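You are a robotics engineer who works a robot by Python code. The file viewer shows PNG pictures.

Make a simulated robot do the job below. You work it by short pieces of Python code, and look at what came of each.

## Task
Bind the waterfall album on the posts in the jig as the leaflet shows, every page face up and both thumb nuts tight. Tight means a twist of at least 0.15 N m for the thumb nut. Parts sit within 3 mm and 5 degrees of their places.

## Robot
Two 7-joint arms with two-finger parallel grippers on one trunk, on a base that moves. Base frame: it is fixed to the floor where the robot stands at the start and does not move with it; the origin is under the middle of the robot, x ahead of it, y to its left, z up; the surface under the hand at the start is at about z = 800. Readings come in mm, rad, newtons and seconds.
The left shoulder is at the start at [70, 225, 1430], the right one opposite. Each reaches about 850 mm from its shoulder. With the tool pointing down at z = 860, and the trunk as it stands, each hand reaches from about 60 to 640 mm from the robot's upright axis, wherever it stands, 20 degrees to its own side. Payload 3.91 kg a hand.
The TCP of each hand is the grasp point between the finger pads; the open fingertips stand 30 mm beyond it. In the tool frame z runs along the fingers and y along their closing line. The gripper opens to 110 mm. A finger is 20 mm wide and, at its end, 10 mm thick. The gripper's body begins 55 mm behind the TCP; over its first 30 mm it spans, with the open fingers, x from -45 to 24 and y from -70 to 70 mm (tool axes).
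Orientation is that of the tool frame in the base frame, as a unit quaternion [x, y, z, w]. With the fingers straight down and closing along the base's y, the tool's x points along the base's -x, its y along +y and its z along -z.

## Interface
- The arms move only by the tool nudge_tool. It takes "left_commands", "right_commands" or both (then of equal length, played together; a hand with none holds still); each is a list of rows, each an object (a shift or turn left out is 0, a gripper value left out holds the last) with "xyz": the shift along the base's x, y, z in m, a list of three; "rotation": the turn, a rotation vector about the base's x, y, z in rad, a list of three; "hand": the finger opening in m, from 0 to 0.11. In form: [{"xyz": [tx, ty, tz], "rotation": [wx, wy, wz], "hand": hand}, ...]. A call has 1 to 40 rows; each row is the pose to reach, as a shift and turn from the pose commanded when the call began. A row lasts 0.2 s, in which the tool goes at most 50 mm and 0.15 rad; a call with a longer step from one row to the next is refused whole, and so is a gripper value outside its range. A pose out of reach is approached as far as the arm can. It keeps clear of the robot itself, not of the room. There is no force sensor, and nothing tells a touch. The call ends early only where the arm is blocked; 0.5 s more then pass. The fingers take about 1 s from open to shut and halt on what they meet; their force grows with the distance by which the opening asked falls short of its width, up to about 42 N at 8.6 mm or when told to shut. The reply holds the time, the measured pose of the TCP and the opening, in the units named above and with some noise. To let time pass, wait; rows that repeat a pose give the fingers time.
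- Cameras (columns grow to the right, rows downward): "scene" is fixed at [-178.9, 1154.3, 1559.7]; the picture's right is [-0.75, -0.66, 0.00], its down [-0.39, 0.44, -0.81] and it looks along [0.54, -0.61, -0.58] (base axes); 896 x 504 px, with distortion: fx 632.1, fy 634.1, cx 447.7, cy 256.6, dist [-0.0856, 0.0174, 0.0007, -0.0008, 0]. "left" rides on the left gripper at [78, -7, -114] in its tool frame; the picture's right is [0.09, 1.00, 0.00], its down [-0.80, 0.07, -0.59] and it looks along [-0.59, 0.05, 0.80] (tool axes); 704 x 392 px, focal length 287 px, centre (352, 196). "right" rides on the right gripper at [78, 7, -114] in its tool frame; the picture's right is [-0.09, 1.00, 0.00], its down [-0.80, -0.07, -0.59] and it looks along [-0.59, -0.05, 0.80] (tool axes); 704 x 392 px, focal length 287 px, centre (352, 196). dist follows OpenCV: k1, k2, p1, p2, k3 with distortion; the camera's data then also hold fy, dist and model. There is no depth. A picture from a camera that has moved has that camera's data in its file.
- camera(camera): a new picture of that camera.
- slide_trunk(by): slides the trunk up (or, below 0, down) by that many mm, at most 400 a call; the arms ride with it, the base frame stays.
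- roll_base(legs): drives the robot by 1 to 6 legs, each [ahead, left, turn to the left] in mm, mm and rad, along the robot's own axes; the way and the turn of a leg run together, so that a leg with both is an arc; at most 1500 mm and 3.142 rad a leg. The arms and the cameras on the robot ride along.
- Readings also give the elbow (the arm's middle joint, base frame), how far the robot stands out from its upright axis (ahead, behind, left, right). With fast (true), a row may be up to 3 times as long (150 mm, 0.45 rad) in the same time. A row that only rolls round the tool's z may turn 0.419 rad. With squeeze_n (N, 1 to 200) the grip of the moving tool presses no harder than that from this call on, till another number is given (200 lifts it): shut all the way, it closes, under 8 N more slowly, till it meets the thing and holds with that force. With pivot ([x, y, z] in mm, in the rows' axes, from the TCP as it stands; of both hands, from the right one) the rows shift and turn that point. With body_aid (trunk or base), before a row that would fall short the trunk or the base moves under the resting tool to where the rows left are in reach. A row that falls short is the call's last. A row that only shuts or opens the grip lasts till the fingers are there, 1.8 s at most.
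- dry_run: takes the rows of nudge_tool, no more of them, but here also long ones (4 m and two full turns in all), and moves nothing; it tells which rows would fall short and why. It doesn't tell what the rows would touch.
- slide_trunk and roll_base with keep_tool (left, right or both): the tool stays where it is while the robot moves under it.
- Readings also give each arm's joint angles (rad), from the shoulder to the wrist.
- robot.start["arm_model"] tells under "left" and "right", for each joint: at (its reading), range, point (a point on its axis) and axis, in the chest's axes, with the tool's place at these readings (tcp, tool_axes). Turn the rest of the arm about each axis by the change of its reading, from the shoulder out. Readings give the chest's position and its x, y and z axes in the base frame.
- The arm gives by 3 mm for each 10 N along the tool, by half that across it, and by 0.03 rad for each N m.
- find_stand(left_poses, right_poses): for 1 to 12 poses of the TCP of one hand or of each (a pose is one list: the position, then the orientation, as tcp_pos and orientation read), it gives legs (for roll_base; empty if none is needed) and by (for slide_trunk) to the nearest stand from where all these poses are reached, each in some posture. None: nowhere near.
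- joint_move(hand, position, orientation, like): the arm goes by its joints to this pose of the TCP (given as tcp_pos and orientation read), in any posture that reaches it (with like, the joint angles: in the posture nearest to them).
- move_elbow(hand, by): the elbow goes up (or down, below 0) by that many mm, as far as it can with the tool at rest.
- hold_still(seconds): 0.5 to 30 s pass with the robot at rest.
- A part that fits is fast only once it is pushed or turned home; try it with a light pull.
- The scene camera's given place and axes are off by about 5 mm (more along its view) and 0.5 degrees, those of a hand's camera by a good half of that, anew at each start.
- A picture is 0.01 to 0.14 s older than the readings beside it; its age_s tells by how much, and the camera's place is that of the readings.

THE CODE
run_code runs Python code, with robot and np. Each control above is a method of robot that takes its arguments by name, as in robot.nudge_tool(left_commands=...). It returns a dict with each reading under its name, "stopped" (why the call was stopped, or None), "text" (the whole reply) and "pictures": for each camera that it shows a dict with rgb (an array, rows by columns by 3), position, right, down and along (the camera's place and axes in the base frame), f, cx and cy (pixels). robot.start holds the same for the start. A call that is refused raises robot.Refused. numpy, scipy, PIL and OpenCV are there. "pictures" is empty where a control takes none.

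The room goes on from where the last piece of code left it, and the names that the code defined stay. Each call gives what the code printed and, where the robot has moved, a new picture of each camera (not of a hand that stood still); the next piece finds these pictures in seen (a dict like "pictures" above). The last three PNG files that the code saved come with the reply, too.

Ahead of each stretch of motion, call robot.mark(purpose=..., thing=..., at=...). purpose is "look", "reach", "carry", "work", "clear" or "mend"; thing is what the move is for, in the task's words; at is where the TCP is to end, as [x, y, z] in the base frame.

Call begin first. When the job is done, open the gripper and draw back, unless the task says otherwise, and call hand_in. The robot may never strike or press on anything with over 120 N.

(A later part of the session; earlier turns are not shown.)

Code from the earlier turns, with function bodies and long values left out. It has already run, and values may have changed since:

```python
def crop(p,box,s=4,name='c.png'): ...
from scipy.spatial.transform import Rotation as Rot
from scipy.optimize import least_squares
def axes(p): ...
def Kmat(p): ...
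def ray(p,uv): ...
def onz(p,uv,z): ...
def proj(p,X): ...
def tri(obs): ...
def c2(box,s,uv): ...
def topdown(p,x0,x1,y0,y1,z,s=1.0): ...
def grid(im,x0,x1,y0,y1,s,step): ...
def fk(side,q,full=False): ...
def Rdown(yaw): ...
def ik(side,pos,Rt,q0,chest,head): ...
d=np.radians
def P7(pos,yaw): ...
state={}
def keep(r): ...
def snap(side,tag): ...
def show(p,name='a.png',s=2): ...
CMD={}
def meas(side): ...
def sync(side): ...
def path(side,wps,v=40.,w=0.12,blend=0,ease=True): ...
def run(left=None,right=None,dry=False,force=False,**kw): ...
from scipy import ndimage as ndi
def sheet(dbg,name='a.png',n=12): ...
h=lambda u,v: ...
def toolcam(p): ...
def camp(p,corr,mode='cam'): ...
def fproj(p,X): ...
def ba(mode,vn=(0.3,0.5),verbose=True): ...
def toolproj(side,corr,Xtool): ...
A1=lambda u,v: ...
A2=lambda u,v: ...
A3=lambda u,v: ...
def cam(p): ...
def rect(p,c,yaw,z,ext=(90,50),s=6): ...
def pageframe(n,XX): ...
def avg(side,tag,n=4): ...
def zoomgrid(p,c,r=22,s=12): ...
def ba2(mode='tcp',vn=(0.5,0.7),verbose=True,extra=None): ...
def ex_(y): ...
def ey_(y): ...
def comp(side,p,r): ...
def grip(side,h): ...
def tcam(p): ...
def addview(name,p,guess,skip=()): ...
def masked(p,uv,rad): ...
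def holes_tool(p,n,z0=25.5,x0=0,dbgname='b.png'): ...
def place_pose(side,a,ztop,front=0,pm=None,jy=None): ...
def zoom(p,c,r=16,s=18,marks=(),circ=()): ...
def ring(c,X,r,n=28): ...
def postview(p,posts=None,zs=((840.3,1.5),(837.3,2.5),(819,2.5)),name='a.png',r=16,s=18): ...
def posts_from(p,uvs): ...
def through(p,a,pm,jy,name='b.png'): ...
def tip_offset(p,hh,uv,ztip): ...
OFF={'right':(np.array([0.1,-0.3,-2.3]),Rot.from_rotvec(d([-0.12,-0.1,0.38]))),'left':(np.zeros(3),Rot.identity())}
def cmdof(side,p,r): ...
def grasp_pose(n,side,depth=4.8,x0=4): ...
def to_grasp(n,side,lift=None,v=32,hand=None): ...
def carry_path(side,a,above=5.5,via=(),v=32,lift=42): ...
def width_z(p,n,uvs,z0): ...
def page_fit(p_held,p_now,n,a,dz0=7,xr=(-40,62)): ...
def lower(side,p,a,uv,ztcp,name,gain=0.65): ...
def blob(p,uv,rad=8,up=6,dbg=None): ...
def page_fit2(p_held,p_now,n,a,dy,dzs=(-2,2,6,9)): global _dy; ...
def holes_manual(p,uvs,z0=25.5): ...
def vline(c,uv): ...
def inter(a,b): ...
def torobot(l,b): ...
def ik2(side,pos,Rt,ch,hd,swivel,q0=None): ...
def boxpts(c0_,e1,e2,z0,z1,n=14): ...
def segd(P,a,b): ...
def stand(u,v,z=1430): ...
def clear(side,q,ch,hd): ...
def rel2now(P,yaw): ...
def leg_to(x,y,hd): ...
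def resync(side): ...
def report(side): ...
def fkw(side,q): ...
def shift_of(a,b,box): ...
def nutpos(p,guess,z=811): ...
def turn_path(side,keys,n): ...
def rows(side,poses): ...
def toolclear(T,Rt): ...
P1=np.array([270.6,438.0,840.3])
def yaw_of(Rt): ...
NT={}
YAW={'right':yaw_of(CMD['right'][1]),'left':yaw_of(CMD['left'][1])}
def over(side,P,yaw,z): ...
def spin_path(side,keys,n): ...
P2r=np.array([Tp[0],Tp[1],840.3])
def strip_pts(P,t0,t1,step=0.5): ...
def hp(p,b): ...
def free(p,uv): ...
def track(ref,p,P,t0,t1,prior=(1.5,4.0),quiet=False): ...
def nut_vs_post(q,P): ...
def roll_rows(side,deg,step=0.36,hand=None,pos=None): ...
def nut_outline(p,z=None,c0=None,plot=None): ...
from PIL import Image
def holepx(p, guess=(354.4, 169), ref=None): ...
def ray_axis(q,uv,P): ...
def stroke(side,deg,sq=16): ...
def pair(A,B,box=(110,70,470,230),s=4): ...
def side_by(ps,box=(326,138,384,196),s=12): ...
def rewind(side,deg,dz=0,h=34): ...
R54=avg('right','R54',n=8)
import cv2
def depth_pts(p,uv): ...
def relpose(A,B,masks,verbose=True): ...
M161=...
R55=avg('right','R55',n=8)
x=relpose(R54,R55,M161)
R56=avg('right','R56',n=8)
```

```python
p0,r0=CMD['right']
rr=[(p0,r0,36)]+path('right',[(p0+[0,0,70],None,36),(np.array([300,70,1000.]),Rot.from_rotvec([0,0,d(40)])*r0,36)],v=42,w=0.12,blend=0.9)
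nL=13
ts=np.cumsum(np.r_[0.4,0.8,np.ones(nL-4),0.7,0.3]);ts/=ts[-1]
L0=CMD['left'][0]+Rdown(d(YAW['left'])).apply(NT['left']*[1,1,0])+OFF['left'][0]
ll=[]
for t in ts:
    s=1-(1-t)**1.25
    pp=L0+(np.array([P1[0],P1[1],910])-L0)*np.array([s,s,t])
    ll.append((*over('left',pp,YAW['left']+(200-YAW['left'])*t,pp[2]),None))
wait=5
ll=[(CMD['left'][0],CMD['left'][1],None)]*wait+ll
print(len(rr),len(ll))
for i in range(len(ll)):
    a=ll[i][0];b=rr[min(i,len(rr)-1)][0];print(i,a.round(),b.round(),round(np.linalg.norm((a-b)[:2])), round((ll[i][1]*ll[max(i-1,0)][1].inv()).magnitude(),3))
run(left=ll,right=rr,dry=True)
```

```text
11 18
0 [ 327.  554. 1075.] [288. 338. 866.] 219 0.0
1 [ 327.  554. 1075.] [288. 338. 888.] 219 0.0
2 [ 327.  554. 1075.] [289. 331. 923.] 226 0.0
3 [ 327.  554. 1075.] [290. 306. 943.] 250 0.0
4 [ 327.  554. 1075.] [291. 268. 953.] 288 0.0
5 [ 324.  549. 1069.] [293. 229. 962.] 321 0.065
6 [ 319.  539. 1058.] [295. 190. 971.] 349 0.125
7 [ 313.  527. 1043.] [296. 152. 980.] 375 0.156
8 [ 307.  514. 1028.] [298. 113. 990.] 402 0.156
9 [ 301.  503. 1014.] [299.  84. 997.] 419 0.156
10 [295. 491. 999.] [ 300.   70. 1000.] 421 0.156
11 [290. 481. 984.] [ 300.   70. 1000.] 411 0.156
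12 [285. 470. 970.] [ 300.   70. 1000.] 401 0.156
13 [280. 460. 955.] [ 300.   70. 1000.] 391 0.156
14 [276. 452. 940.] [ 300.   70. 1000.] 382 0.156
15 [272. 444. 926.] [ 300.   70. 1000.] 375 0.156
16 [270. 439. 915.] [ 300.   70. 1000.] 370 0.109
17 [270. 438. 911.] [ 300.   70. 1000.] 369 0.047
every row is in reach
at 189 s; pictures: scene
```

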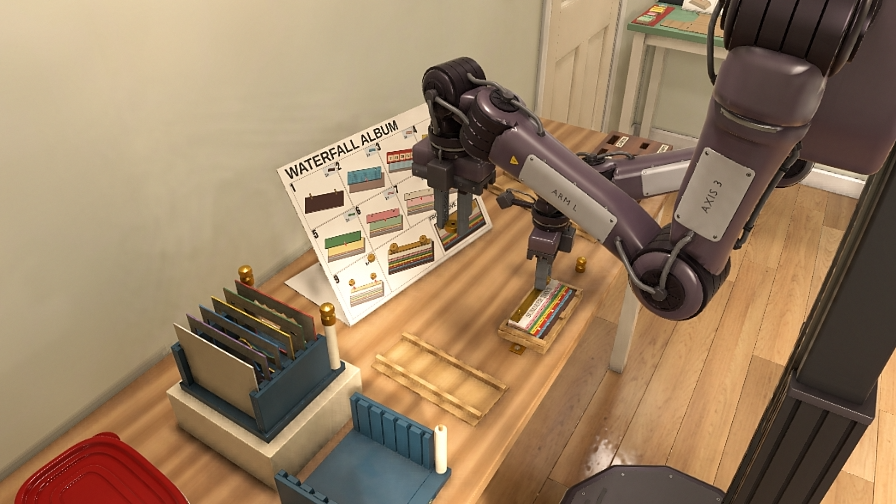

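```python
robot.mark(purpose='clear',thing='thumb nut on the right post',at=[300,70,1000])
run(right=rr);YAW['right']+=40
nL=15
ts=np.cumsum(np.r_[0.4,0.8,np.ones(nL-4),0.7,0.3]);ts/=ts[-1]
ll=[]
for t in ts:
    s=1-(1-t)**1.25
    pp=L0+(np.array([P1[0],P1[1],910])-L0)*np.array([s,s,t])
    ll.append((*over('left',pp,YAW['left']+(200-YAW['left'])*t,pp[2]),None))
robot.mark(purpose='carry',thing='thumb nut for the left post',at=[270.6,438,868])
run(left=ll);YAW['left']=200
report('left')
L31=avg('left','L31',n=8)
Image.fromarray(L31['rgb']).crop((230,40,600,250)).resize((1480,840),Image.LANCZOS).save('b.png')
postview(L31,[P1])
```

```text
NOTE ["right joints allow a turn about the tool's z of: [1.745, -1.396]"]
right at [ 298.6   67.6 1000.1] err [-1.4 -2.4  0.1] rot err deg [0.66 0.06 0.38] open 35.8 q [-0.31  0.07  0.13  2.05  0.59 -1.78  1.6 ]
NOTE ["left joints allow a turn about the tool's z of: [6.283, -0.349]"]
left at [268.6 437.1 909.6] err [-0.95 -0.76 -1.4 ] rot err deg [-0.09  0.02 -0.35] open 23.9 q [-0.04 -0.07 -0.64  1.52  1.1  -1.49  2.87]
left clearance fore/link/wrist/body/fingers/cam [360. 308. 265. 248. 225. 220.] elbow [-46.6, 527.4, 1136.0]
tip predicted [350.6  122.15]
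at 195 s; pictures: scene, right, left, b.png, a.png
```

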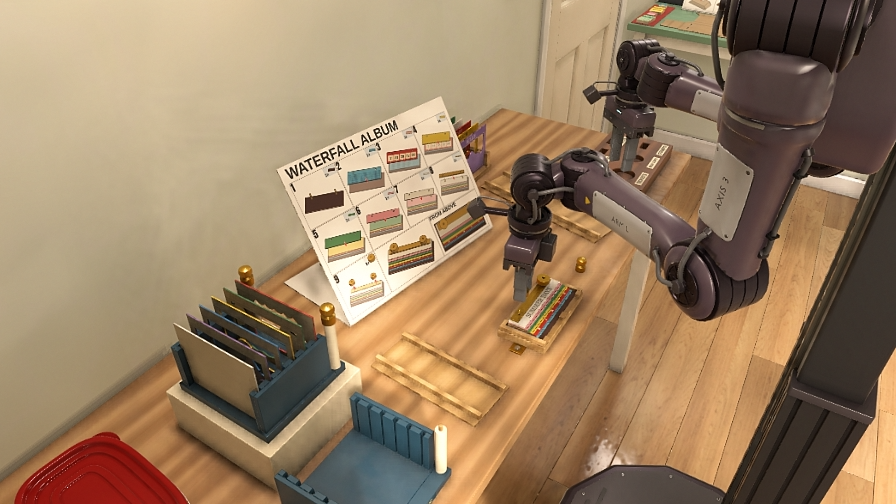

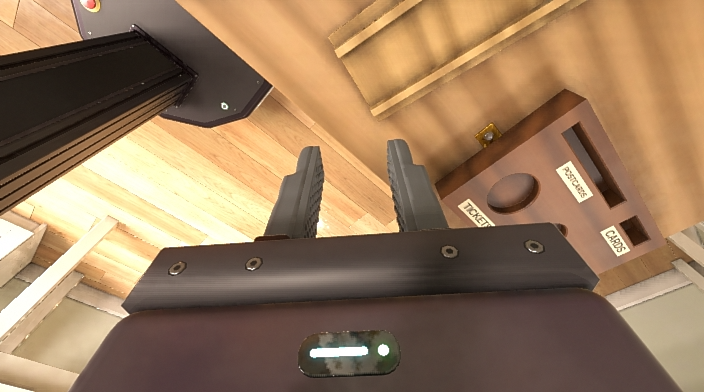

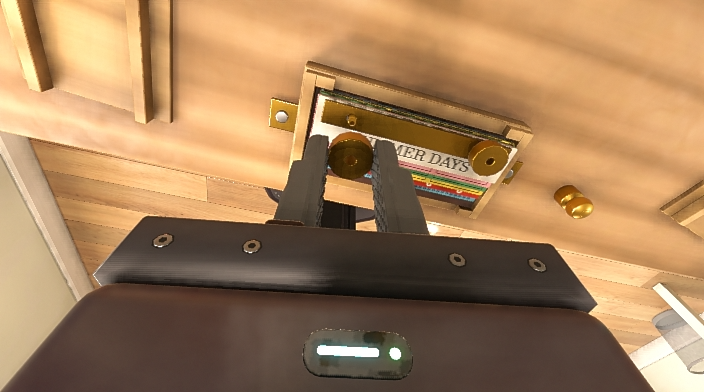

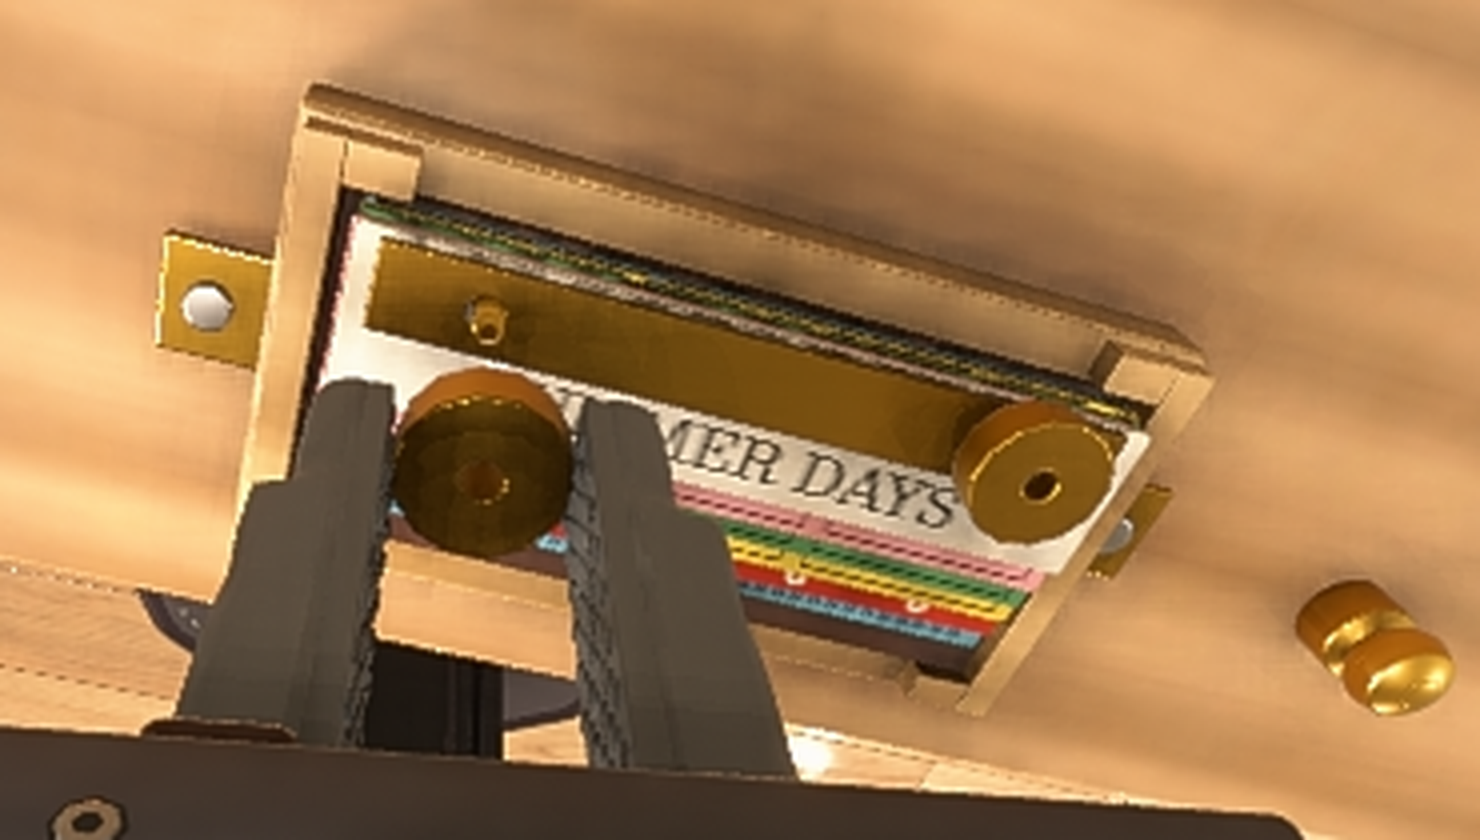

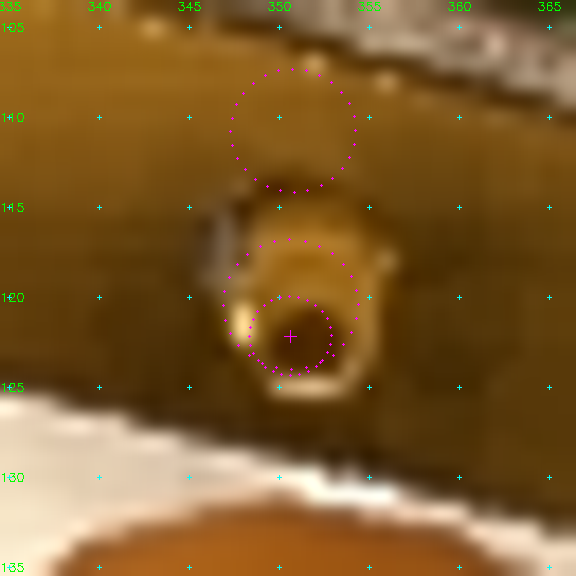

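```python
P1l=onz(cam(L31),(351.5,122.4),840.3);print(P1l)
nut_vs_post(L31,P1l)
e=nut_vs_post(L31,P1l)
p0,r0=CMD['left'];p1=p0+e*0.7+[0,0,-31.5]
print(p0,p1)
run(left=path('left',[(p1,None,None)],v=12))
L32=avg('left','L32')
q=track(L31,L32,P1l,-75,22);e=nut_vs_post(q,P1l)
Image.fromarray(L32['rgb']).crop((230,60,600,270)).resize((1480,840),Image.LANCZOS).save('b.png')
```

```text
[270.7  437.39 840.3 ]
nut foot - post [-0.87  0.19] z of tool+34 875.2
nut foot - post [-0.87  0.19] z of tool+34 875.2
[269.55 437.86 911.  ] [270.16 437.72 879.5 ]
NOTE ["left joints allow a turn about the tool's z of: [6.283, 0.0]"]
left at [269.6 436.6 878.4] err [-0.56 -1.12 -1.1 ] rot err deg [-0.11  0.13 -0.35] open 23.9 q [-0.08 -0.15 -0.52  1.44  0.93 -1.36  2.92]
true tcp [270.21 436.58 878.2 ] vs readings [ 0.61 -0.02 -0.2 ] mrad [ 0.1  -0.18  0.32] n 211 rms 0.13
nut foot - post [ 0.68 -0.33] z of tool+34 843.8
at 197 s; pictures: scene, left, b.png
```

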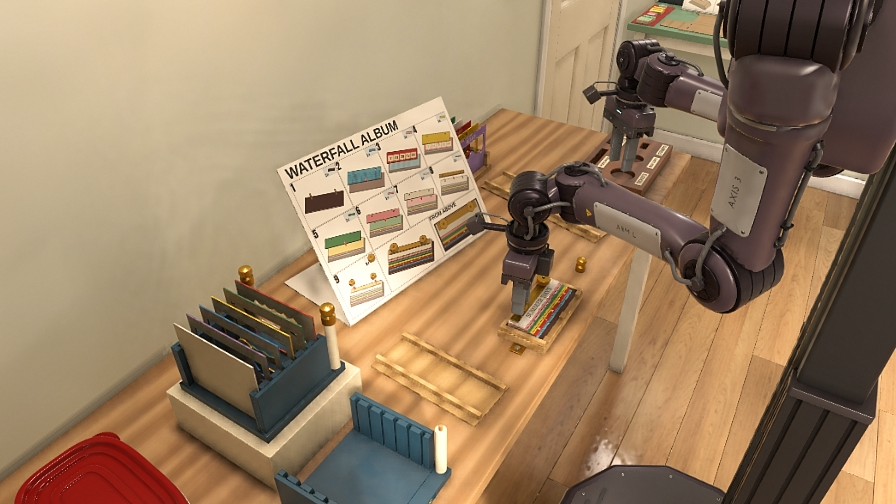

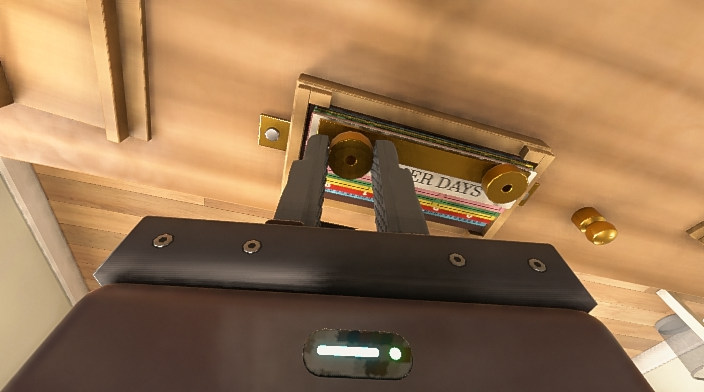

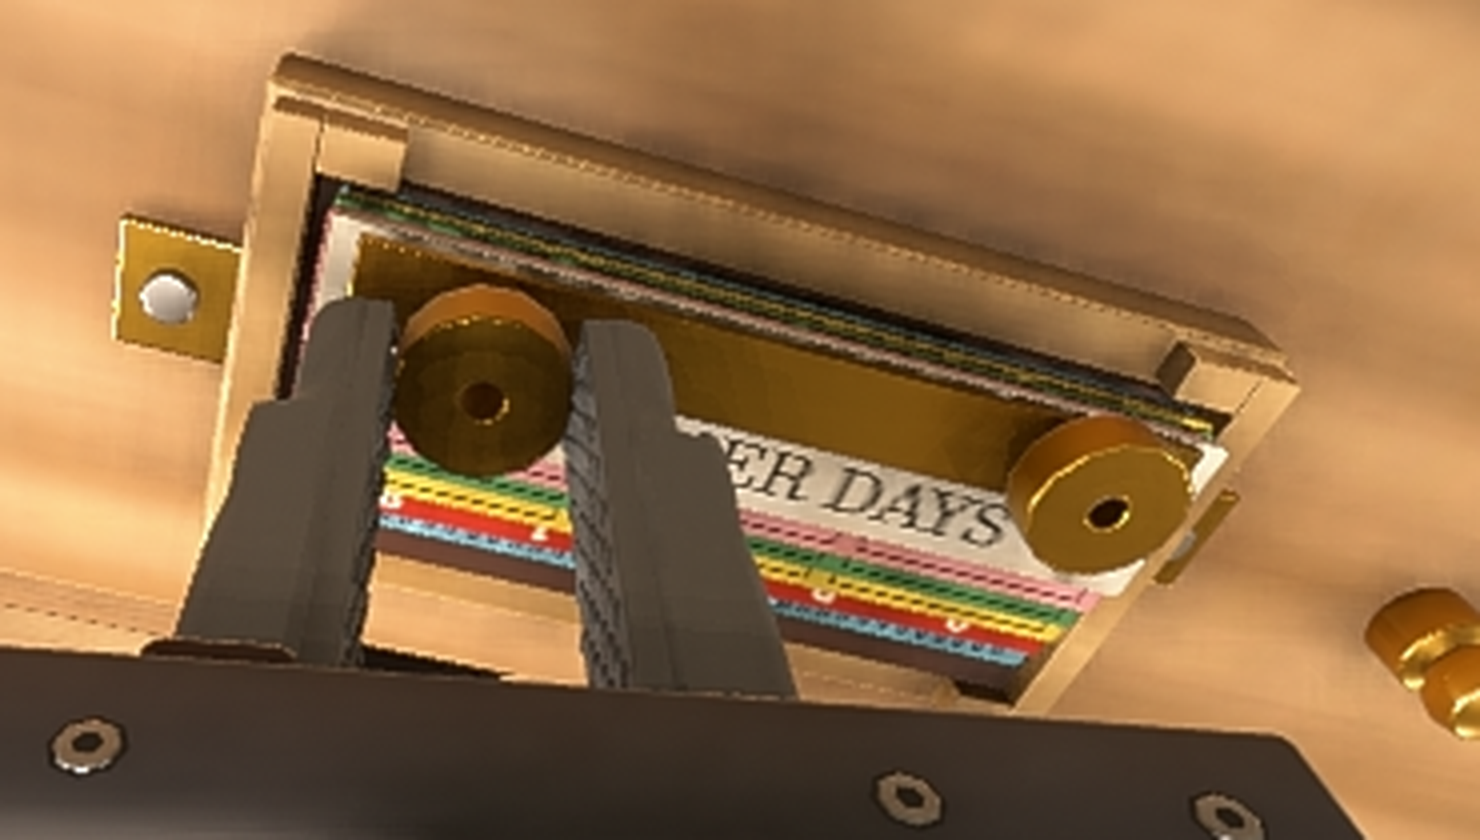

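```python
q=track(L31,L32,P1l,-90,22);e=nut_vs_post(q,P1l)
p0,r0=CMD['left'];p1=p0+e*0.8+[0,0,-5.5]
run(left=[(p0+e*0.8+[0,0,-2],r0,None),(p0+e*0.8+[0,0,-4.2],r0,None),(p1,r0,None)])
L33=avg('left','L33')
q=track(L31,L33,P1l,-90,22);e=nut_vs_post(q,P1l)
side_by([L32,L33],box=(322,127,380,185))
```

```text
true tcp [270.29 436.68 878.4 ] vs readings [ 0.69  0.08 -0.  ] mrad [-0.05 -0.1   0.47] n 1231 rms 0.15
nut foot - post [ 0.76 -0.24] z of tool+34 844.0
NOTE ["left joints allow a turn about the tool's z of: [6.283, 0.0]"]
left at [269.3 436.7 874.3] err [-0.25 -1.22  0.3 ] rot err deg [-0.09  0.02 -0.35] open 23.9 q [-0.09 -0.15 -0.51  1.44  0.87 -1.35  2.97]
true tcp [270.25 437.08 873.86] vs readings [ 0.95  0.38 -0.44] mrad [ 0.4  -0.2   0.54] n 1260 rms 0.2
nut foot - post [0.79 0.19] z of tool+34 839.47
at 198 s; pictures: scene, left, a.png
```

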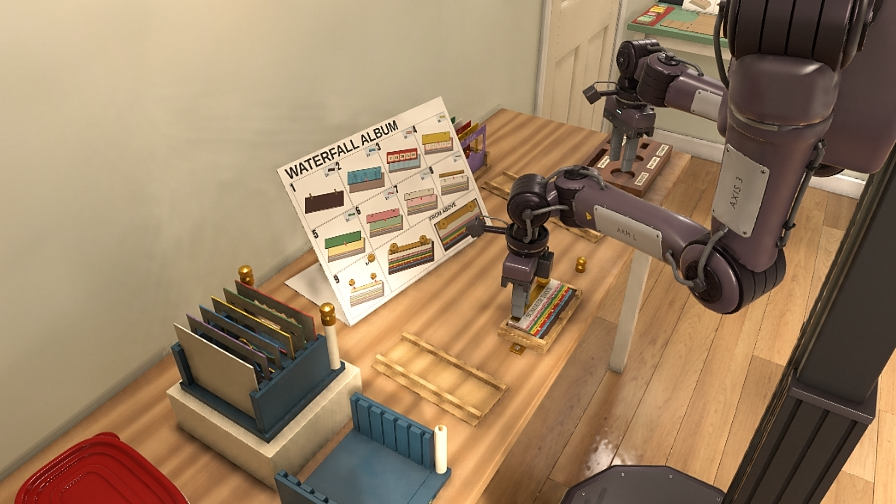

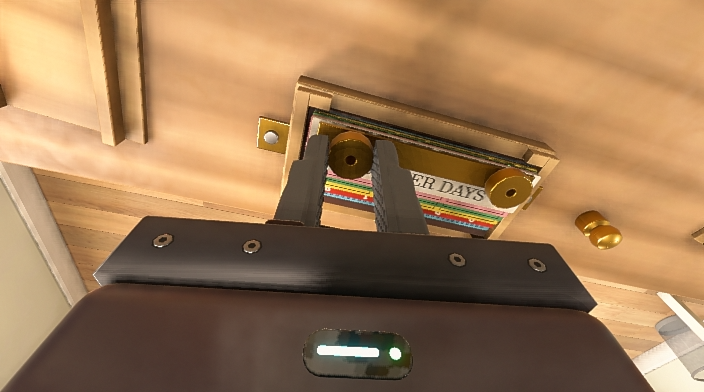

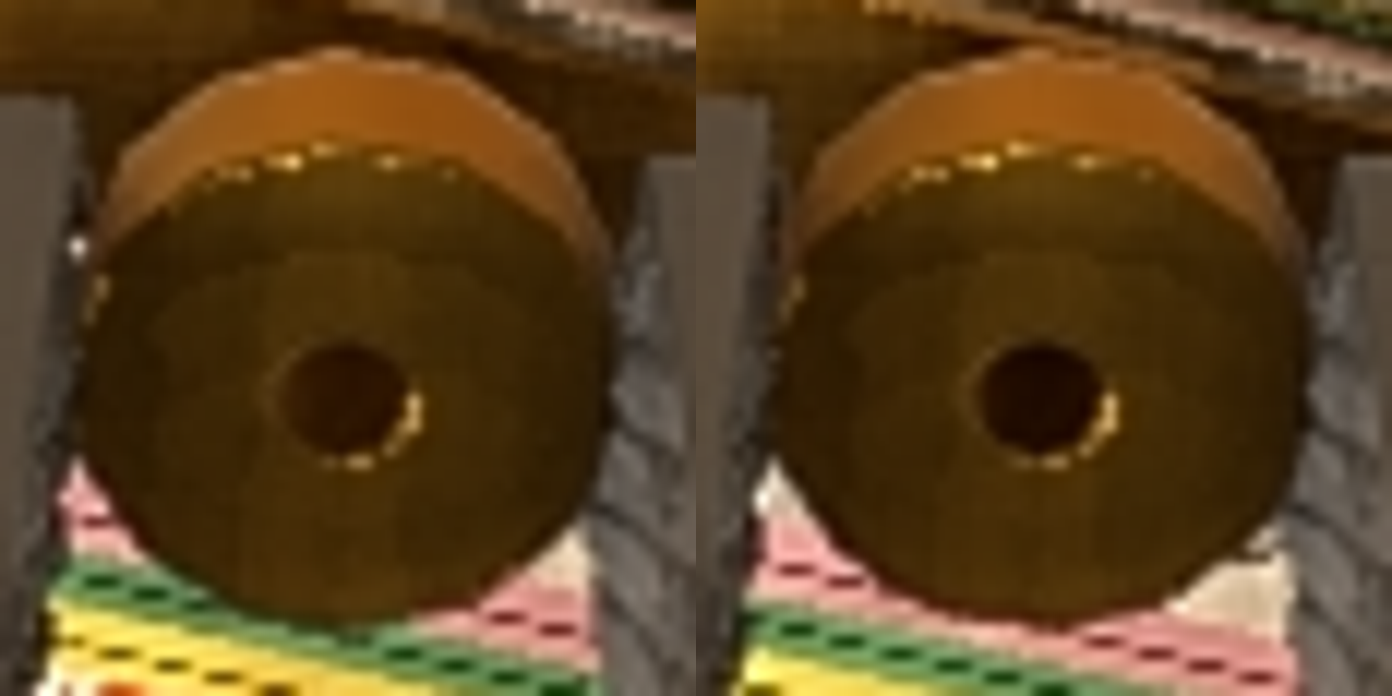

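```python
p0,r0=CMD['left'];de=np.array([-0.5,-0.1,0])
run(left=[(p0+de+[0,0,-1.5],r0,None),(p0+de+[0,0,-3.5],r0,None),(p0+de+[0,0,-5.5],r0,None)])
L34=avg('left','L34')
q=track(L31,L34,P1l,-90,22);e=nut_vs_post(q,P1l)
side_by([L33,L34],box=(322,127,380,185))
print(CMD['left'][0])
```

```text
NOTE ["left joints allow a turn about the tool's z of: [6.283, 0.0]"]
left at [270.7 437.7 871.2] err [ 1.65 -0.12  2.7 ] rot err deg [-0.09  0.02 -0.35] open 23.8 q [-0.09 -0.14 -0.51  1.44  0.83 -1.35  3.02]
true tcp [270.61 437.55 871.29] vs readings [-0.09 -0.15  0.09] mrad [-0.03  0.01 -0.26] n 1222 rms 0.18
nut foot - post [1.14 0.64] z of tool+34 836.89
[269.05 437.82 868.5 ]
at 199 s; pictures: scene, a.png
```

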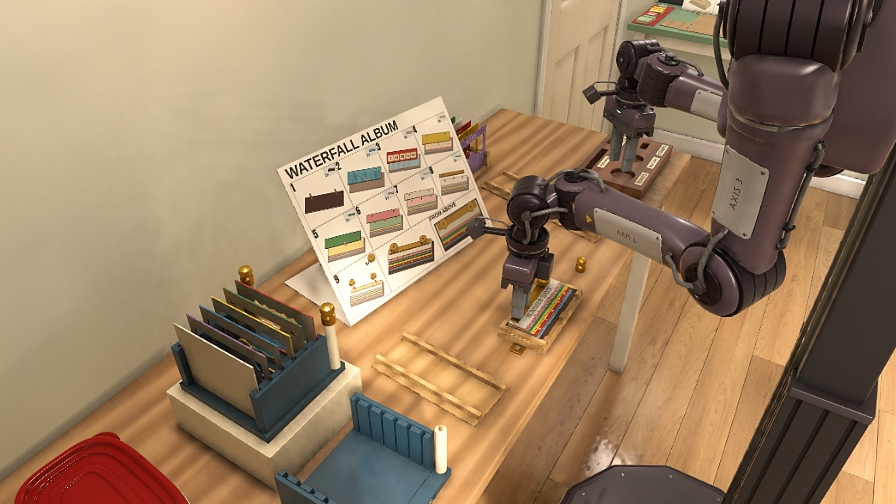

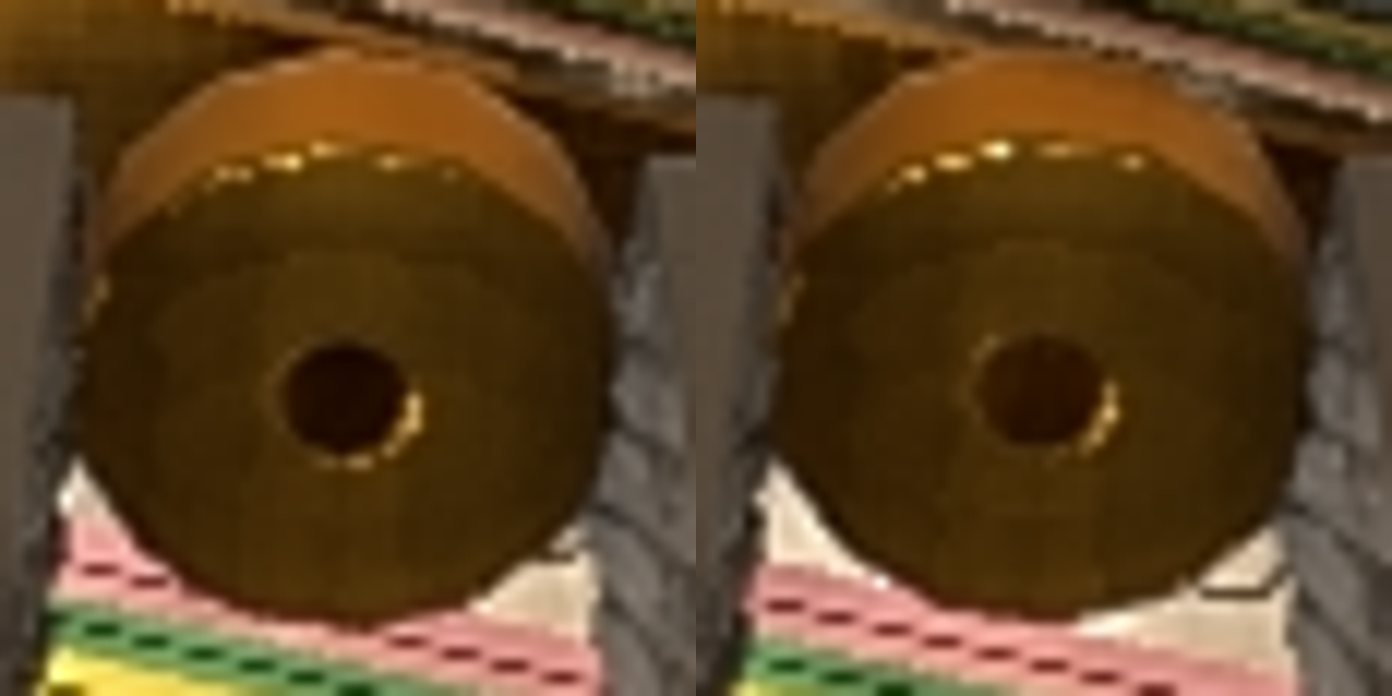

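```python
p0,r0=CMD['left'];de=np.array([-0.8,-0.6,0])
run(left=[(p0+de*0.3+[0,0,2.5],r0,None),(p0+de+[0,0,3],r0,None),(p0+de+[0,0,1.5],r0,None),(p0+de+[0,0,0.5],r0,None)])
L35=avg('left','L35')
q=track(L31,L35,P1l,-90,22);e=nut_vs_post(q,P1l)
side_by([L33,L34,L35],box=(322,127,380,185),s=10)
print(CMD['left'][0])
```

```text
NOTE ["left joints allow a turn about the tool's z of: [6.283, 0.0]"]
left at [270.2 437.5 871.2] err [1.95 0.28 2.2 ] rot err deg [-0.05 -0.21 -0.58] open 23.7 q [-0.09 -0.14 -0.52  1.44  0.83 -1.34  3.01]
true tcp [270.3  437.33 871.22] vs readings [ 0.1  -0.17  0.02] mrad [0.01 0.06 0.12] n 1260 rms 0.18
nut foot - post [0.96 0.45] z of tool+34 836.83
[268.25 437.22 869.  ]
at 200 s; pictures: scene, a.png
```

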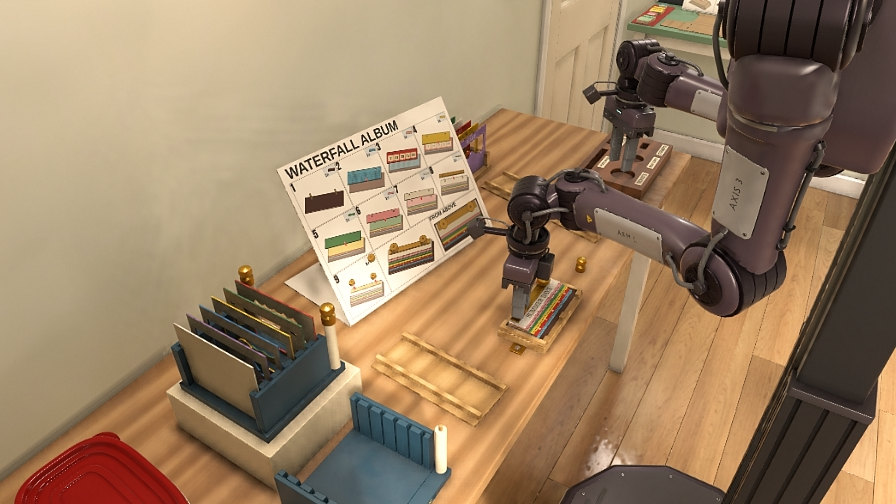

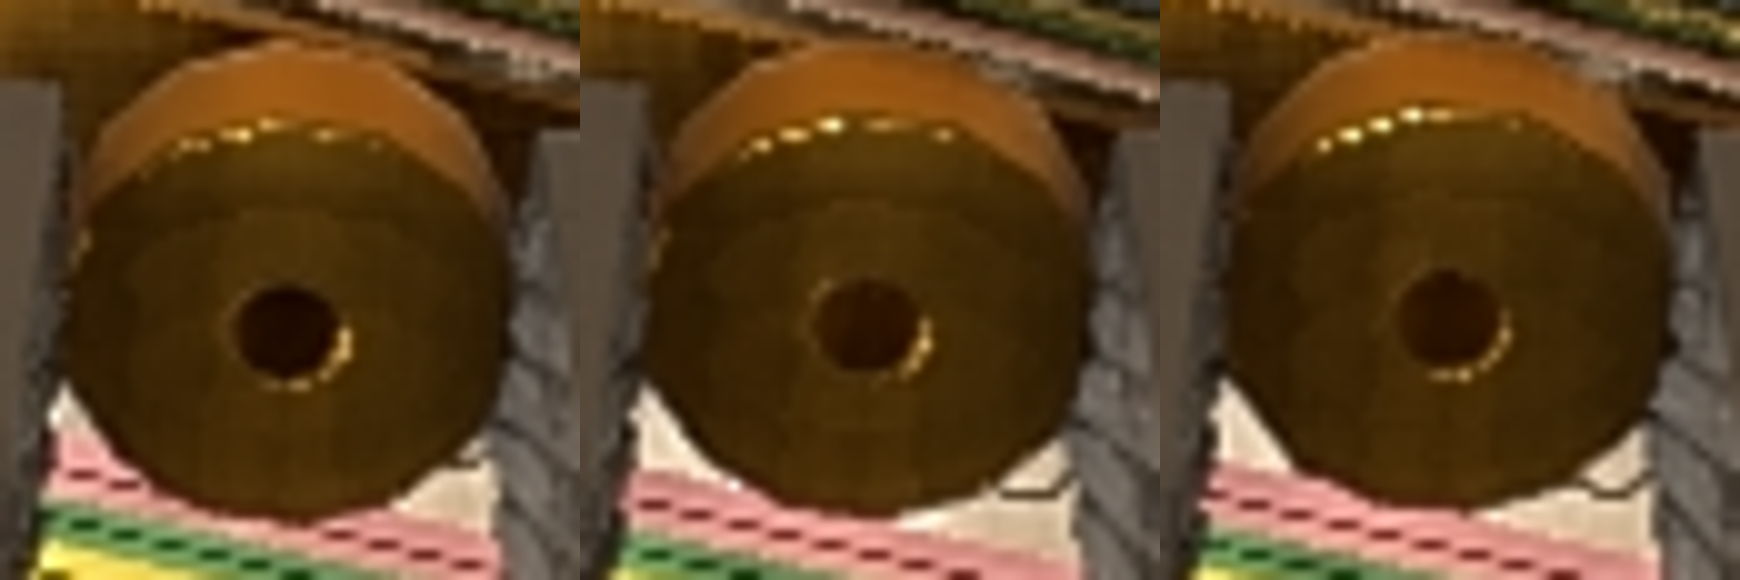

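```python
ims=[zoom(L31,(490,161),26,12),zoom(L35,(513,193),26,12)]
Image.fromarray(np.hstack(ims)).save('a.png')
ims=[zoom(L31,(350,157),27,12),zoom(L35,(350,157),27,12)]
Image.fromarray(np.hstack(ims)).save('b.png')
```

```text
at 200 s; pictures: a.png, b.png
```

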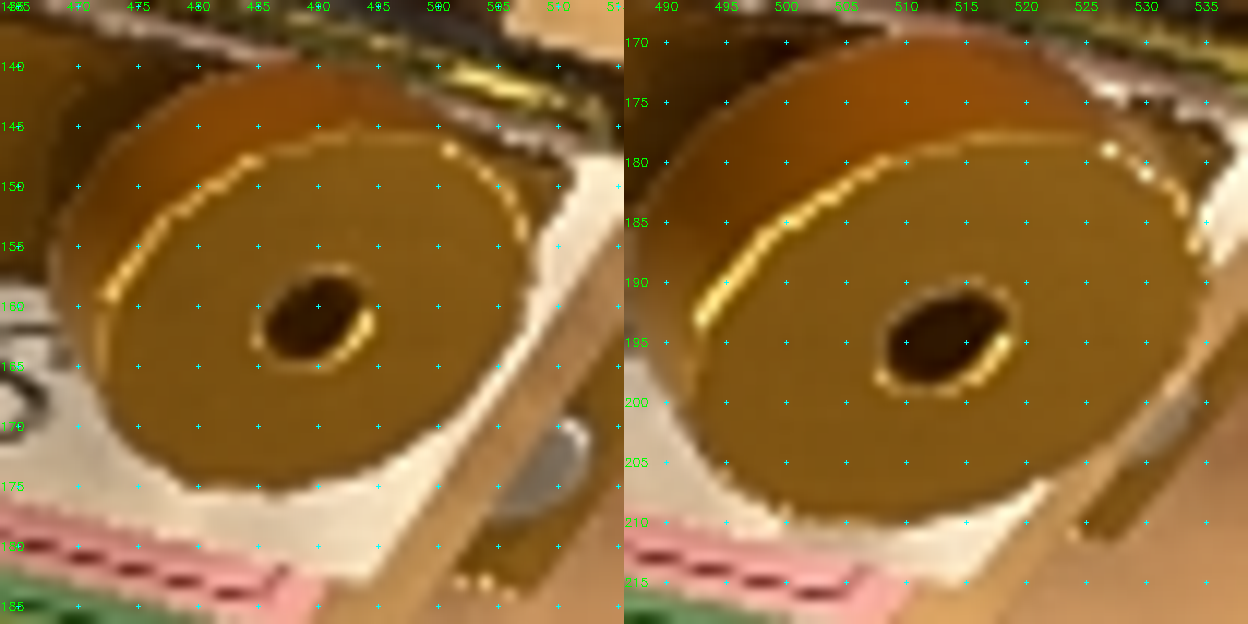

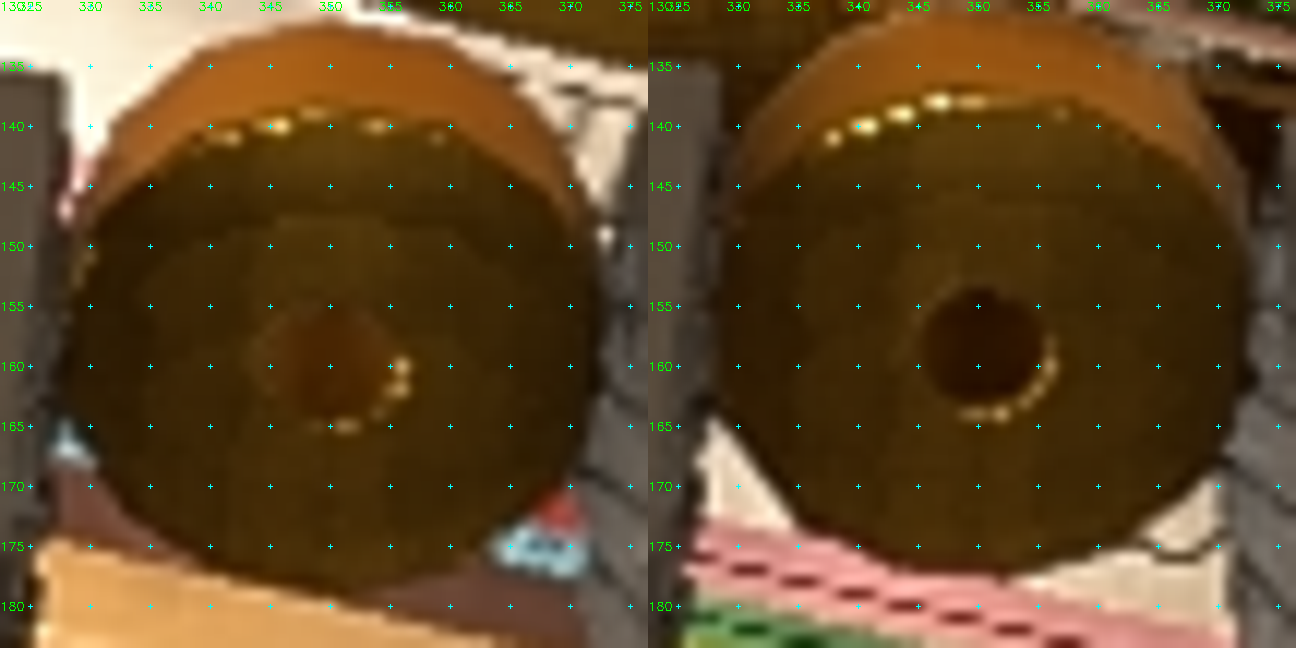

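```python
q35=track(L31,L35,P1l,-90,22,quiet=True)
for z in (842.5,844.5,846.5):
    a=onz(cam(L31),(489.6,161.0),z);b=onz(cam(q35),(513.3,194.6),z);t1=onz(cam(L31),(351.5,122.4),z-4.2)
    n1=[onz(cam(q35),(350.1,158.4),z+dz) for dz in (3,4,5,6)]
    print(z,'nut2',a.round(2),b.round(2),'tip1',t1.round(2),'spacing',np.linalg.norm((a-t1)[:2]).round(2),'nut1-tip1',[ (n-t1)[:2].round(2) for n in n1])
# sizes
for p,z,uv in ((q35,844.5,[(492,196),(535.5,189)]),(q35,850.8,[(328.3,158),(372.5,158)])):
    print(np.linalg.norm(onz(cam(p),uv[0],z)-onz(cam(p),uv[1],z)))
```

```text
842.5 nut2 [287.33 336.86 842.5 ] [287.33 336.34 842.5 ] tip1 [269.97 437.05 838.3 ] spacing 101.69 nut1-tip1 [array([-0.35, -0.07]), array([0.15, 0.15]), array([0.65, 0.38]), array([1.15, 0.6 ])]
844.5 nut2 [287.89 338.32 844.5 ] [288.05 338.2  844.5 ] tip1 [270.7  437.39 840.3 ] spacing 100.55 nut1-tip1 [array([-0.08,  0.04]), array([0.42, 0.26]), array([0.91, 0.49]), array([1.41, 0.71])]
846.5 nut2 [288.44 339.78 846.5 ] [288.78 340.07 846.5 ] tip1 [271.43 437.73 842.3 ] spacing 99.41 nut1-tip1 [array([0.18, 0.15]), array([0.68, 0.37]), array([1.18, 0.6 ]), array([1.68, 0.82])]
24.666585504684345
23.069701298419087
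at 200 s; pictures: none, as the robot has not moved
```

```python
robot.mark(purpose='work',thing='thumb nut on the left post',at=[270.6,437.5,870])
p0,r0=CMD['left'];p1=np.array([270.4,438.1,870.0])
rws=[(p1,r0,None)]+roll_rows('left',396,step=0.34,pos=(p1,r0))
run(left=rws);YAW['left']-=396
report('left')
L36=avg('left','L36',n=8)
q=track(L31,L36,P1l,-90,22)
side_by([L35,L36],box=(322,127,380,185),s=12)
```

```text
NOTE ["left joints allow a turn about the tool's z of: [2.443, -6.283]"]
left at [269.6 439.3 870.1] err [-0.8  1.2  0.1] rot err deg [-0.1   0.28 -0.03] open 22.5 q [ 0.71  0.36 -1.41  1.36 -1.15 -0.72 -1.25]
left clearance fore/link/wrist/body/fingers/cam [241. 255. 244. 228. 213. 198.] elbow [115.8, 677.3, 1218.0]
true tcp [270.93 437.85 869.71] vs readings [ 1.33 -1.45 -0.39] mrad [ 0.43 -0.54  1.72] n 1260 rms 0.36
at 204 s; pictures: scene, left, a.png
```

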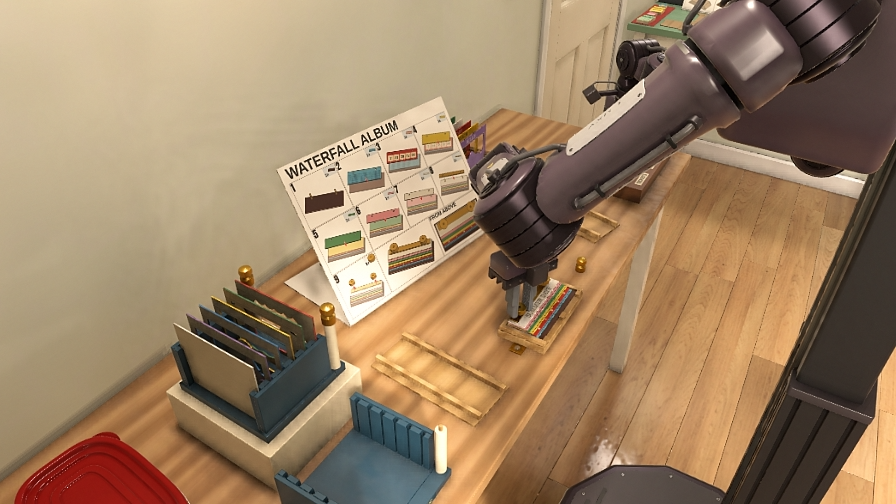

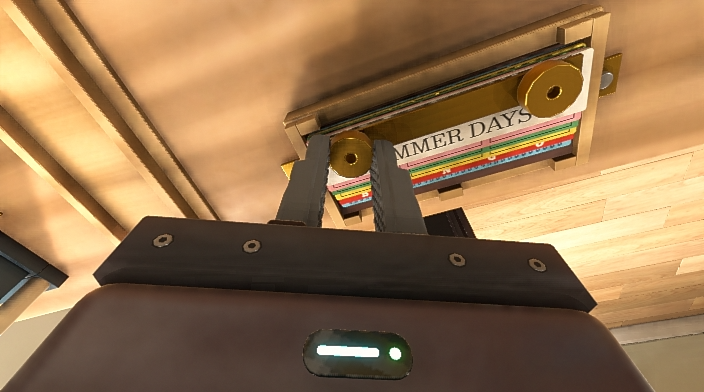

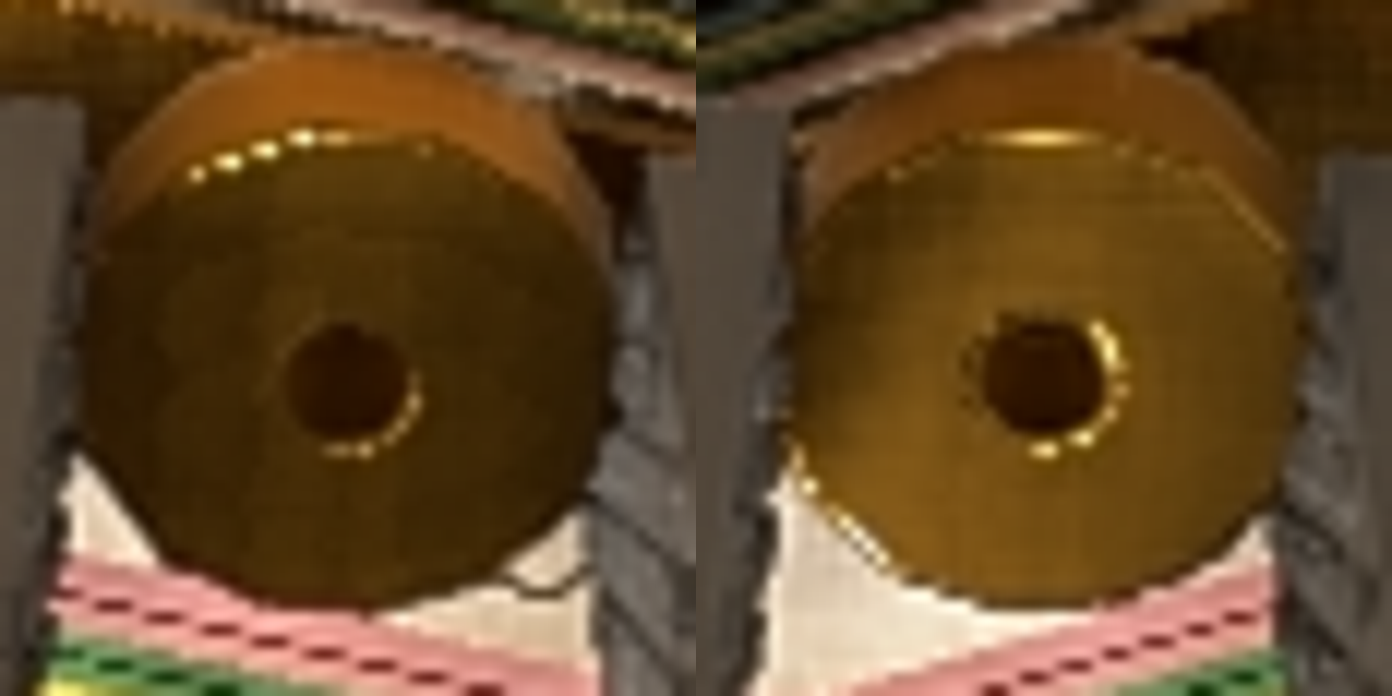

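```python
run(left=roll_rows('left',90,step=0.34));YAW['left']-=90
L37=avg('left','L37',n=4)
report('left')
rewind('left',396,dz=-2.8)
L38=avg('left','L38',n=4)
report('left')
Image.fromarray(L38['rgb']).crop((230,20,600,270)).resize((1480,1000),Image.LANCZOS).save('b.png')
side_by([L36,L37,L38],box=(322,127,380,190),s=10)
q=track(L31,L38,P1l,-90,22)
```

```text
NOTE ["left joints allow a turn about the tool's z of: [0.873, -6.283]"]
left at [270.9 438.  870.5] err [ 0.5 -0.1  0.5] rot err deg [ 0.07  0.06 -0.58] open 22.5 q [ 0.99  0.32 -1.83  1.39 -1.02 -0.46 -2.58]
left clearance fore/link/wrist/body/fingers/cam [257. 278. 244. 206. 194. 290.] elbow [165.1, 672.2, 1271.9]
NOTE ["left joints allow a turn about the tool's z of: [6.283, -1.047]"]
left at [270.5 438.8 868.2] err [0.1 0.7 1. ] rot err deg [-0.31  0.51  0.04] open 34.4 q [-0.09 -0.01 -0.53  1.49  0.3  -1.41  1.99]
left clearance fore/link/wrist/body/fingers/cam [321. 283. 241. 208. 194. 241.] elbow [-63.8, 547.3, 1135.4]
true tcp [269.75 441.27 868.3 ] vs readings [-0.75  2.47  0.1 ] mrad [ 0.3   0.2  -0.37] n 195 rms 0.65
at 211 s; pictures: scene, left, b.png, a.png
```

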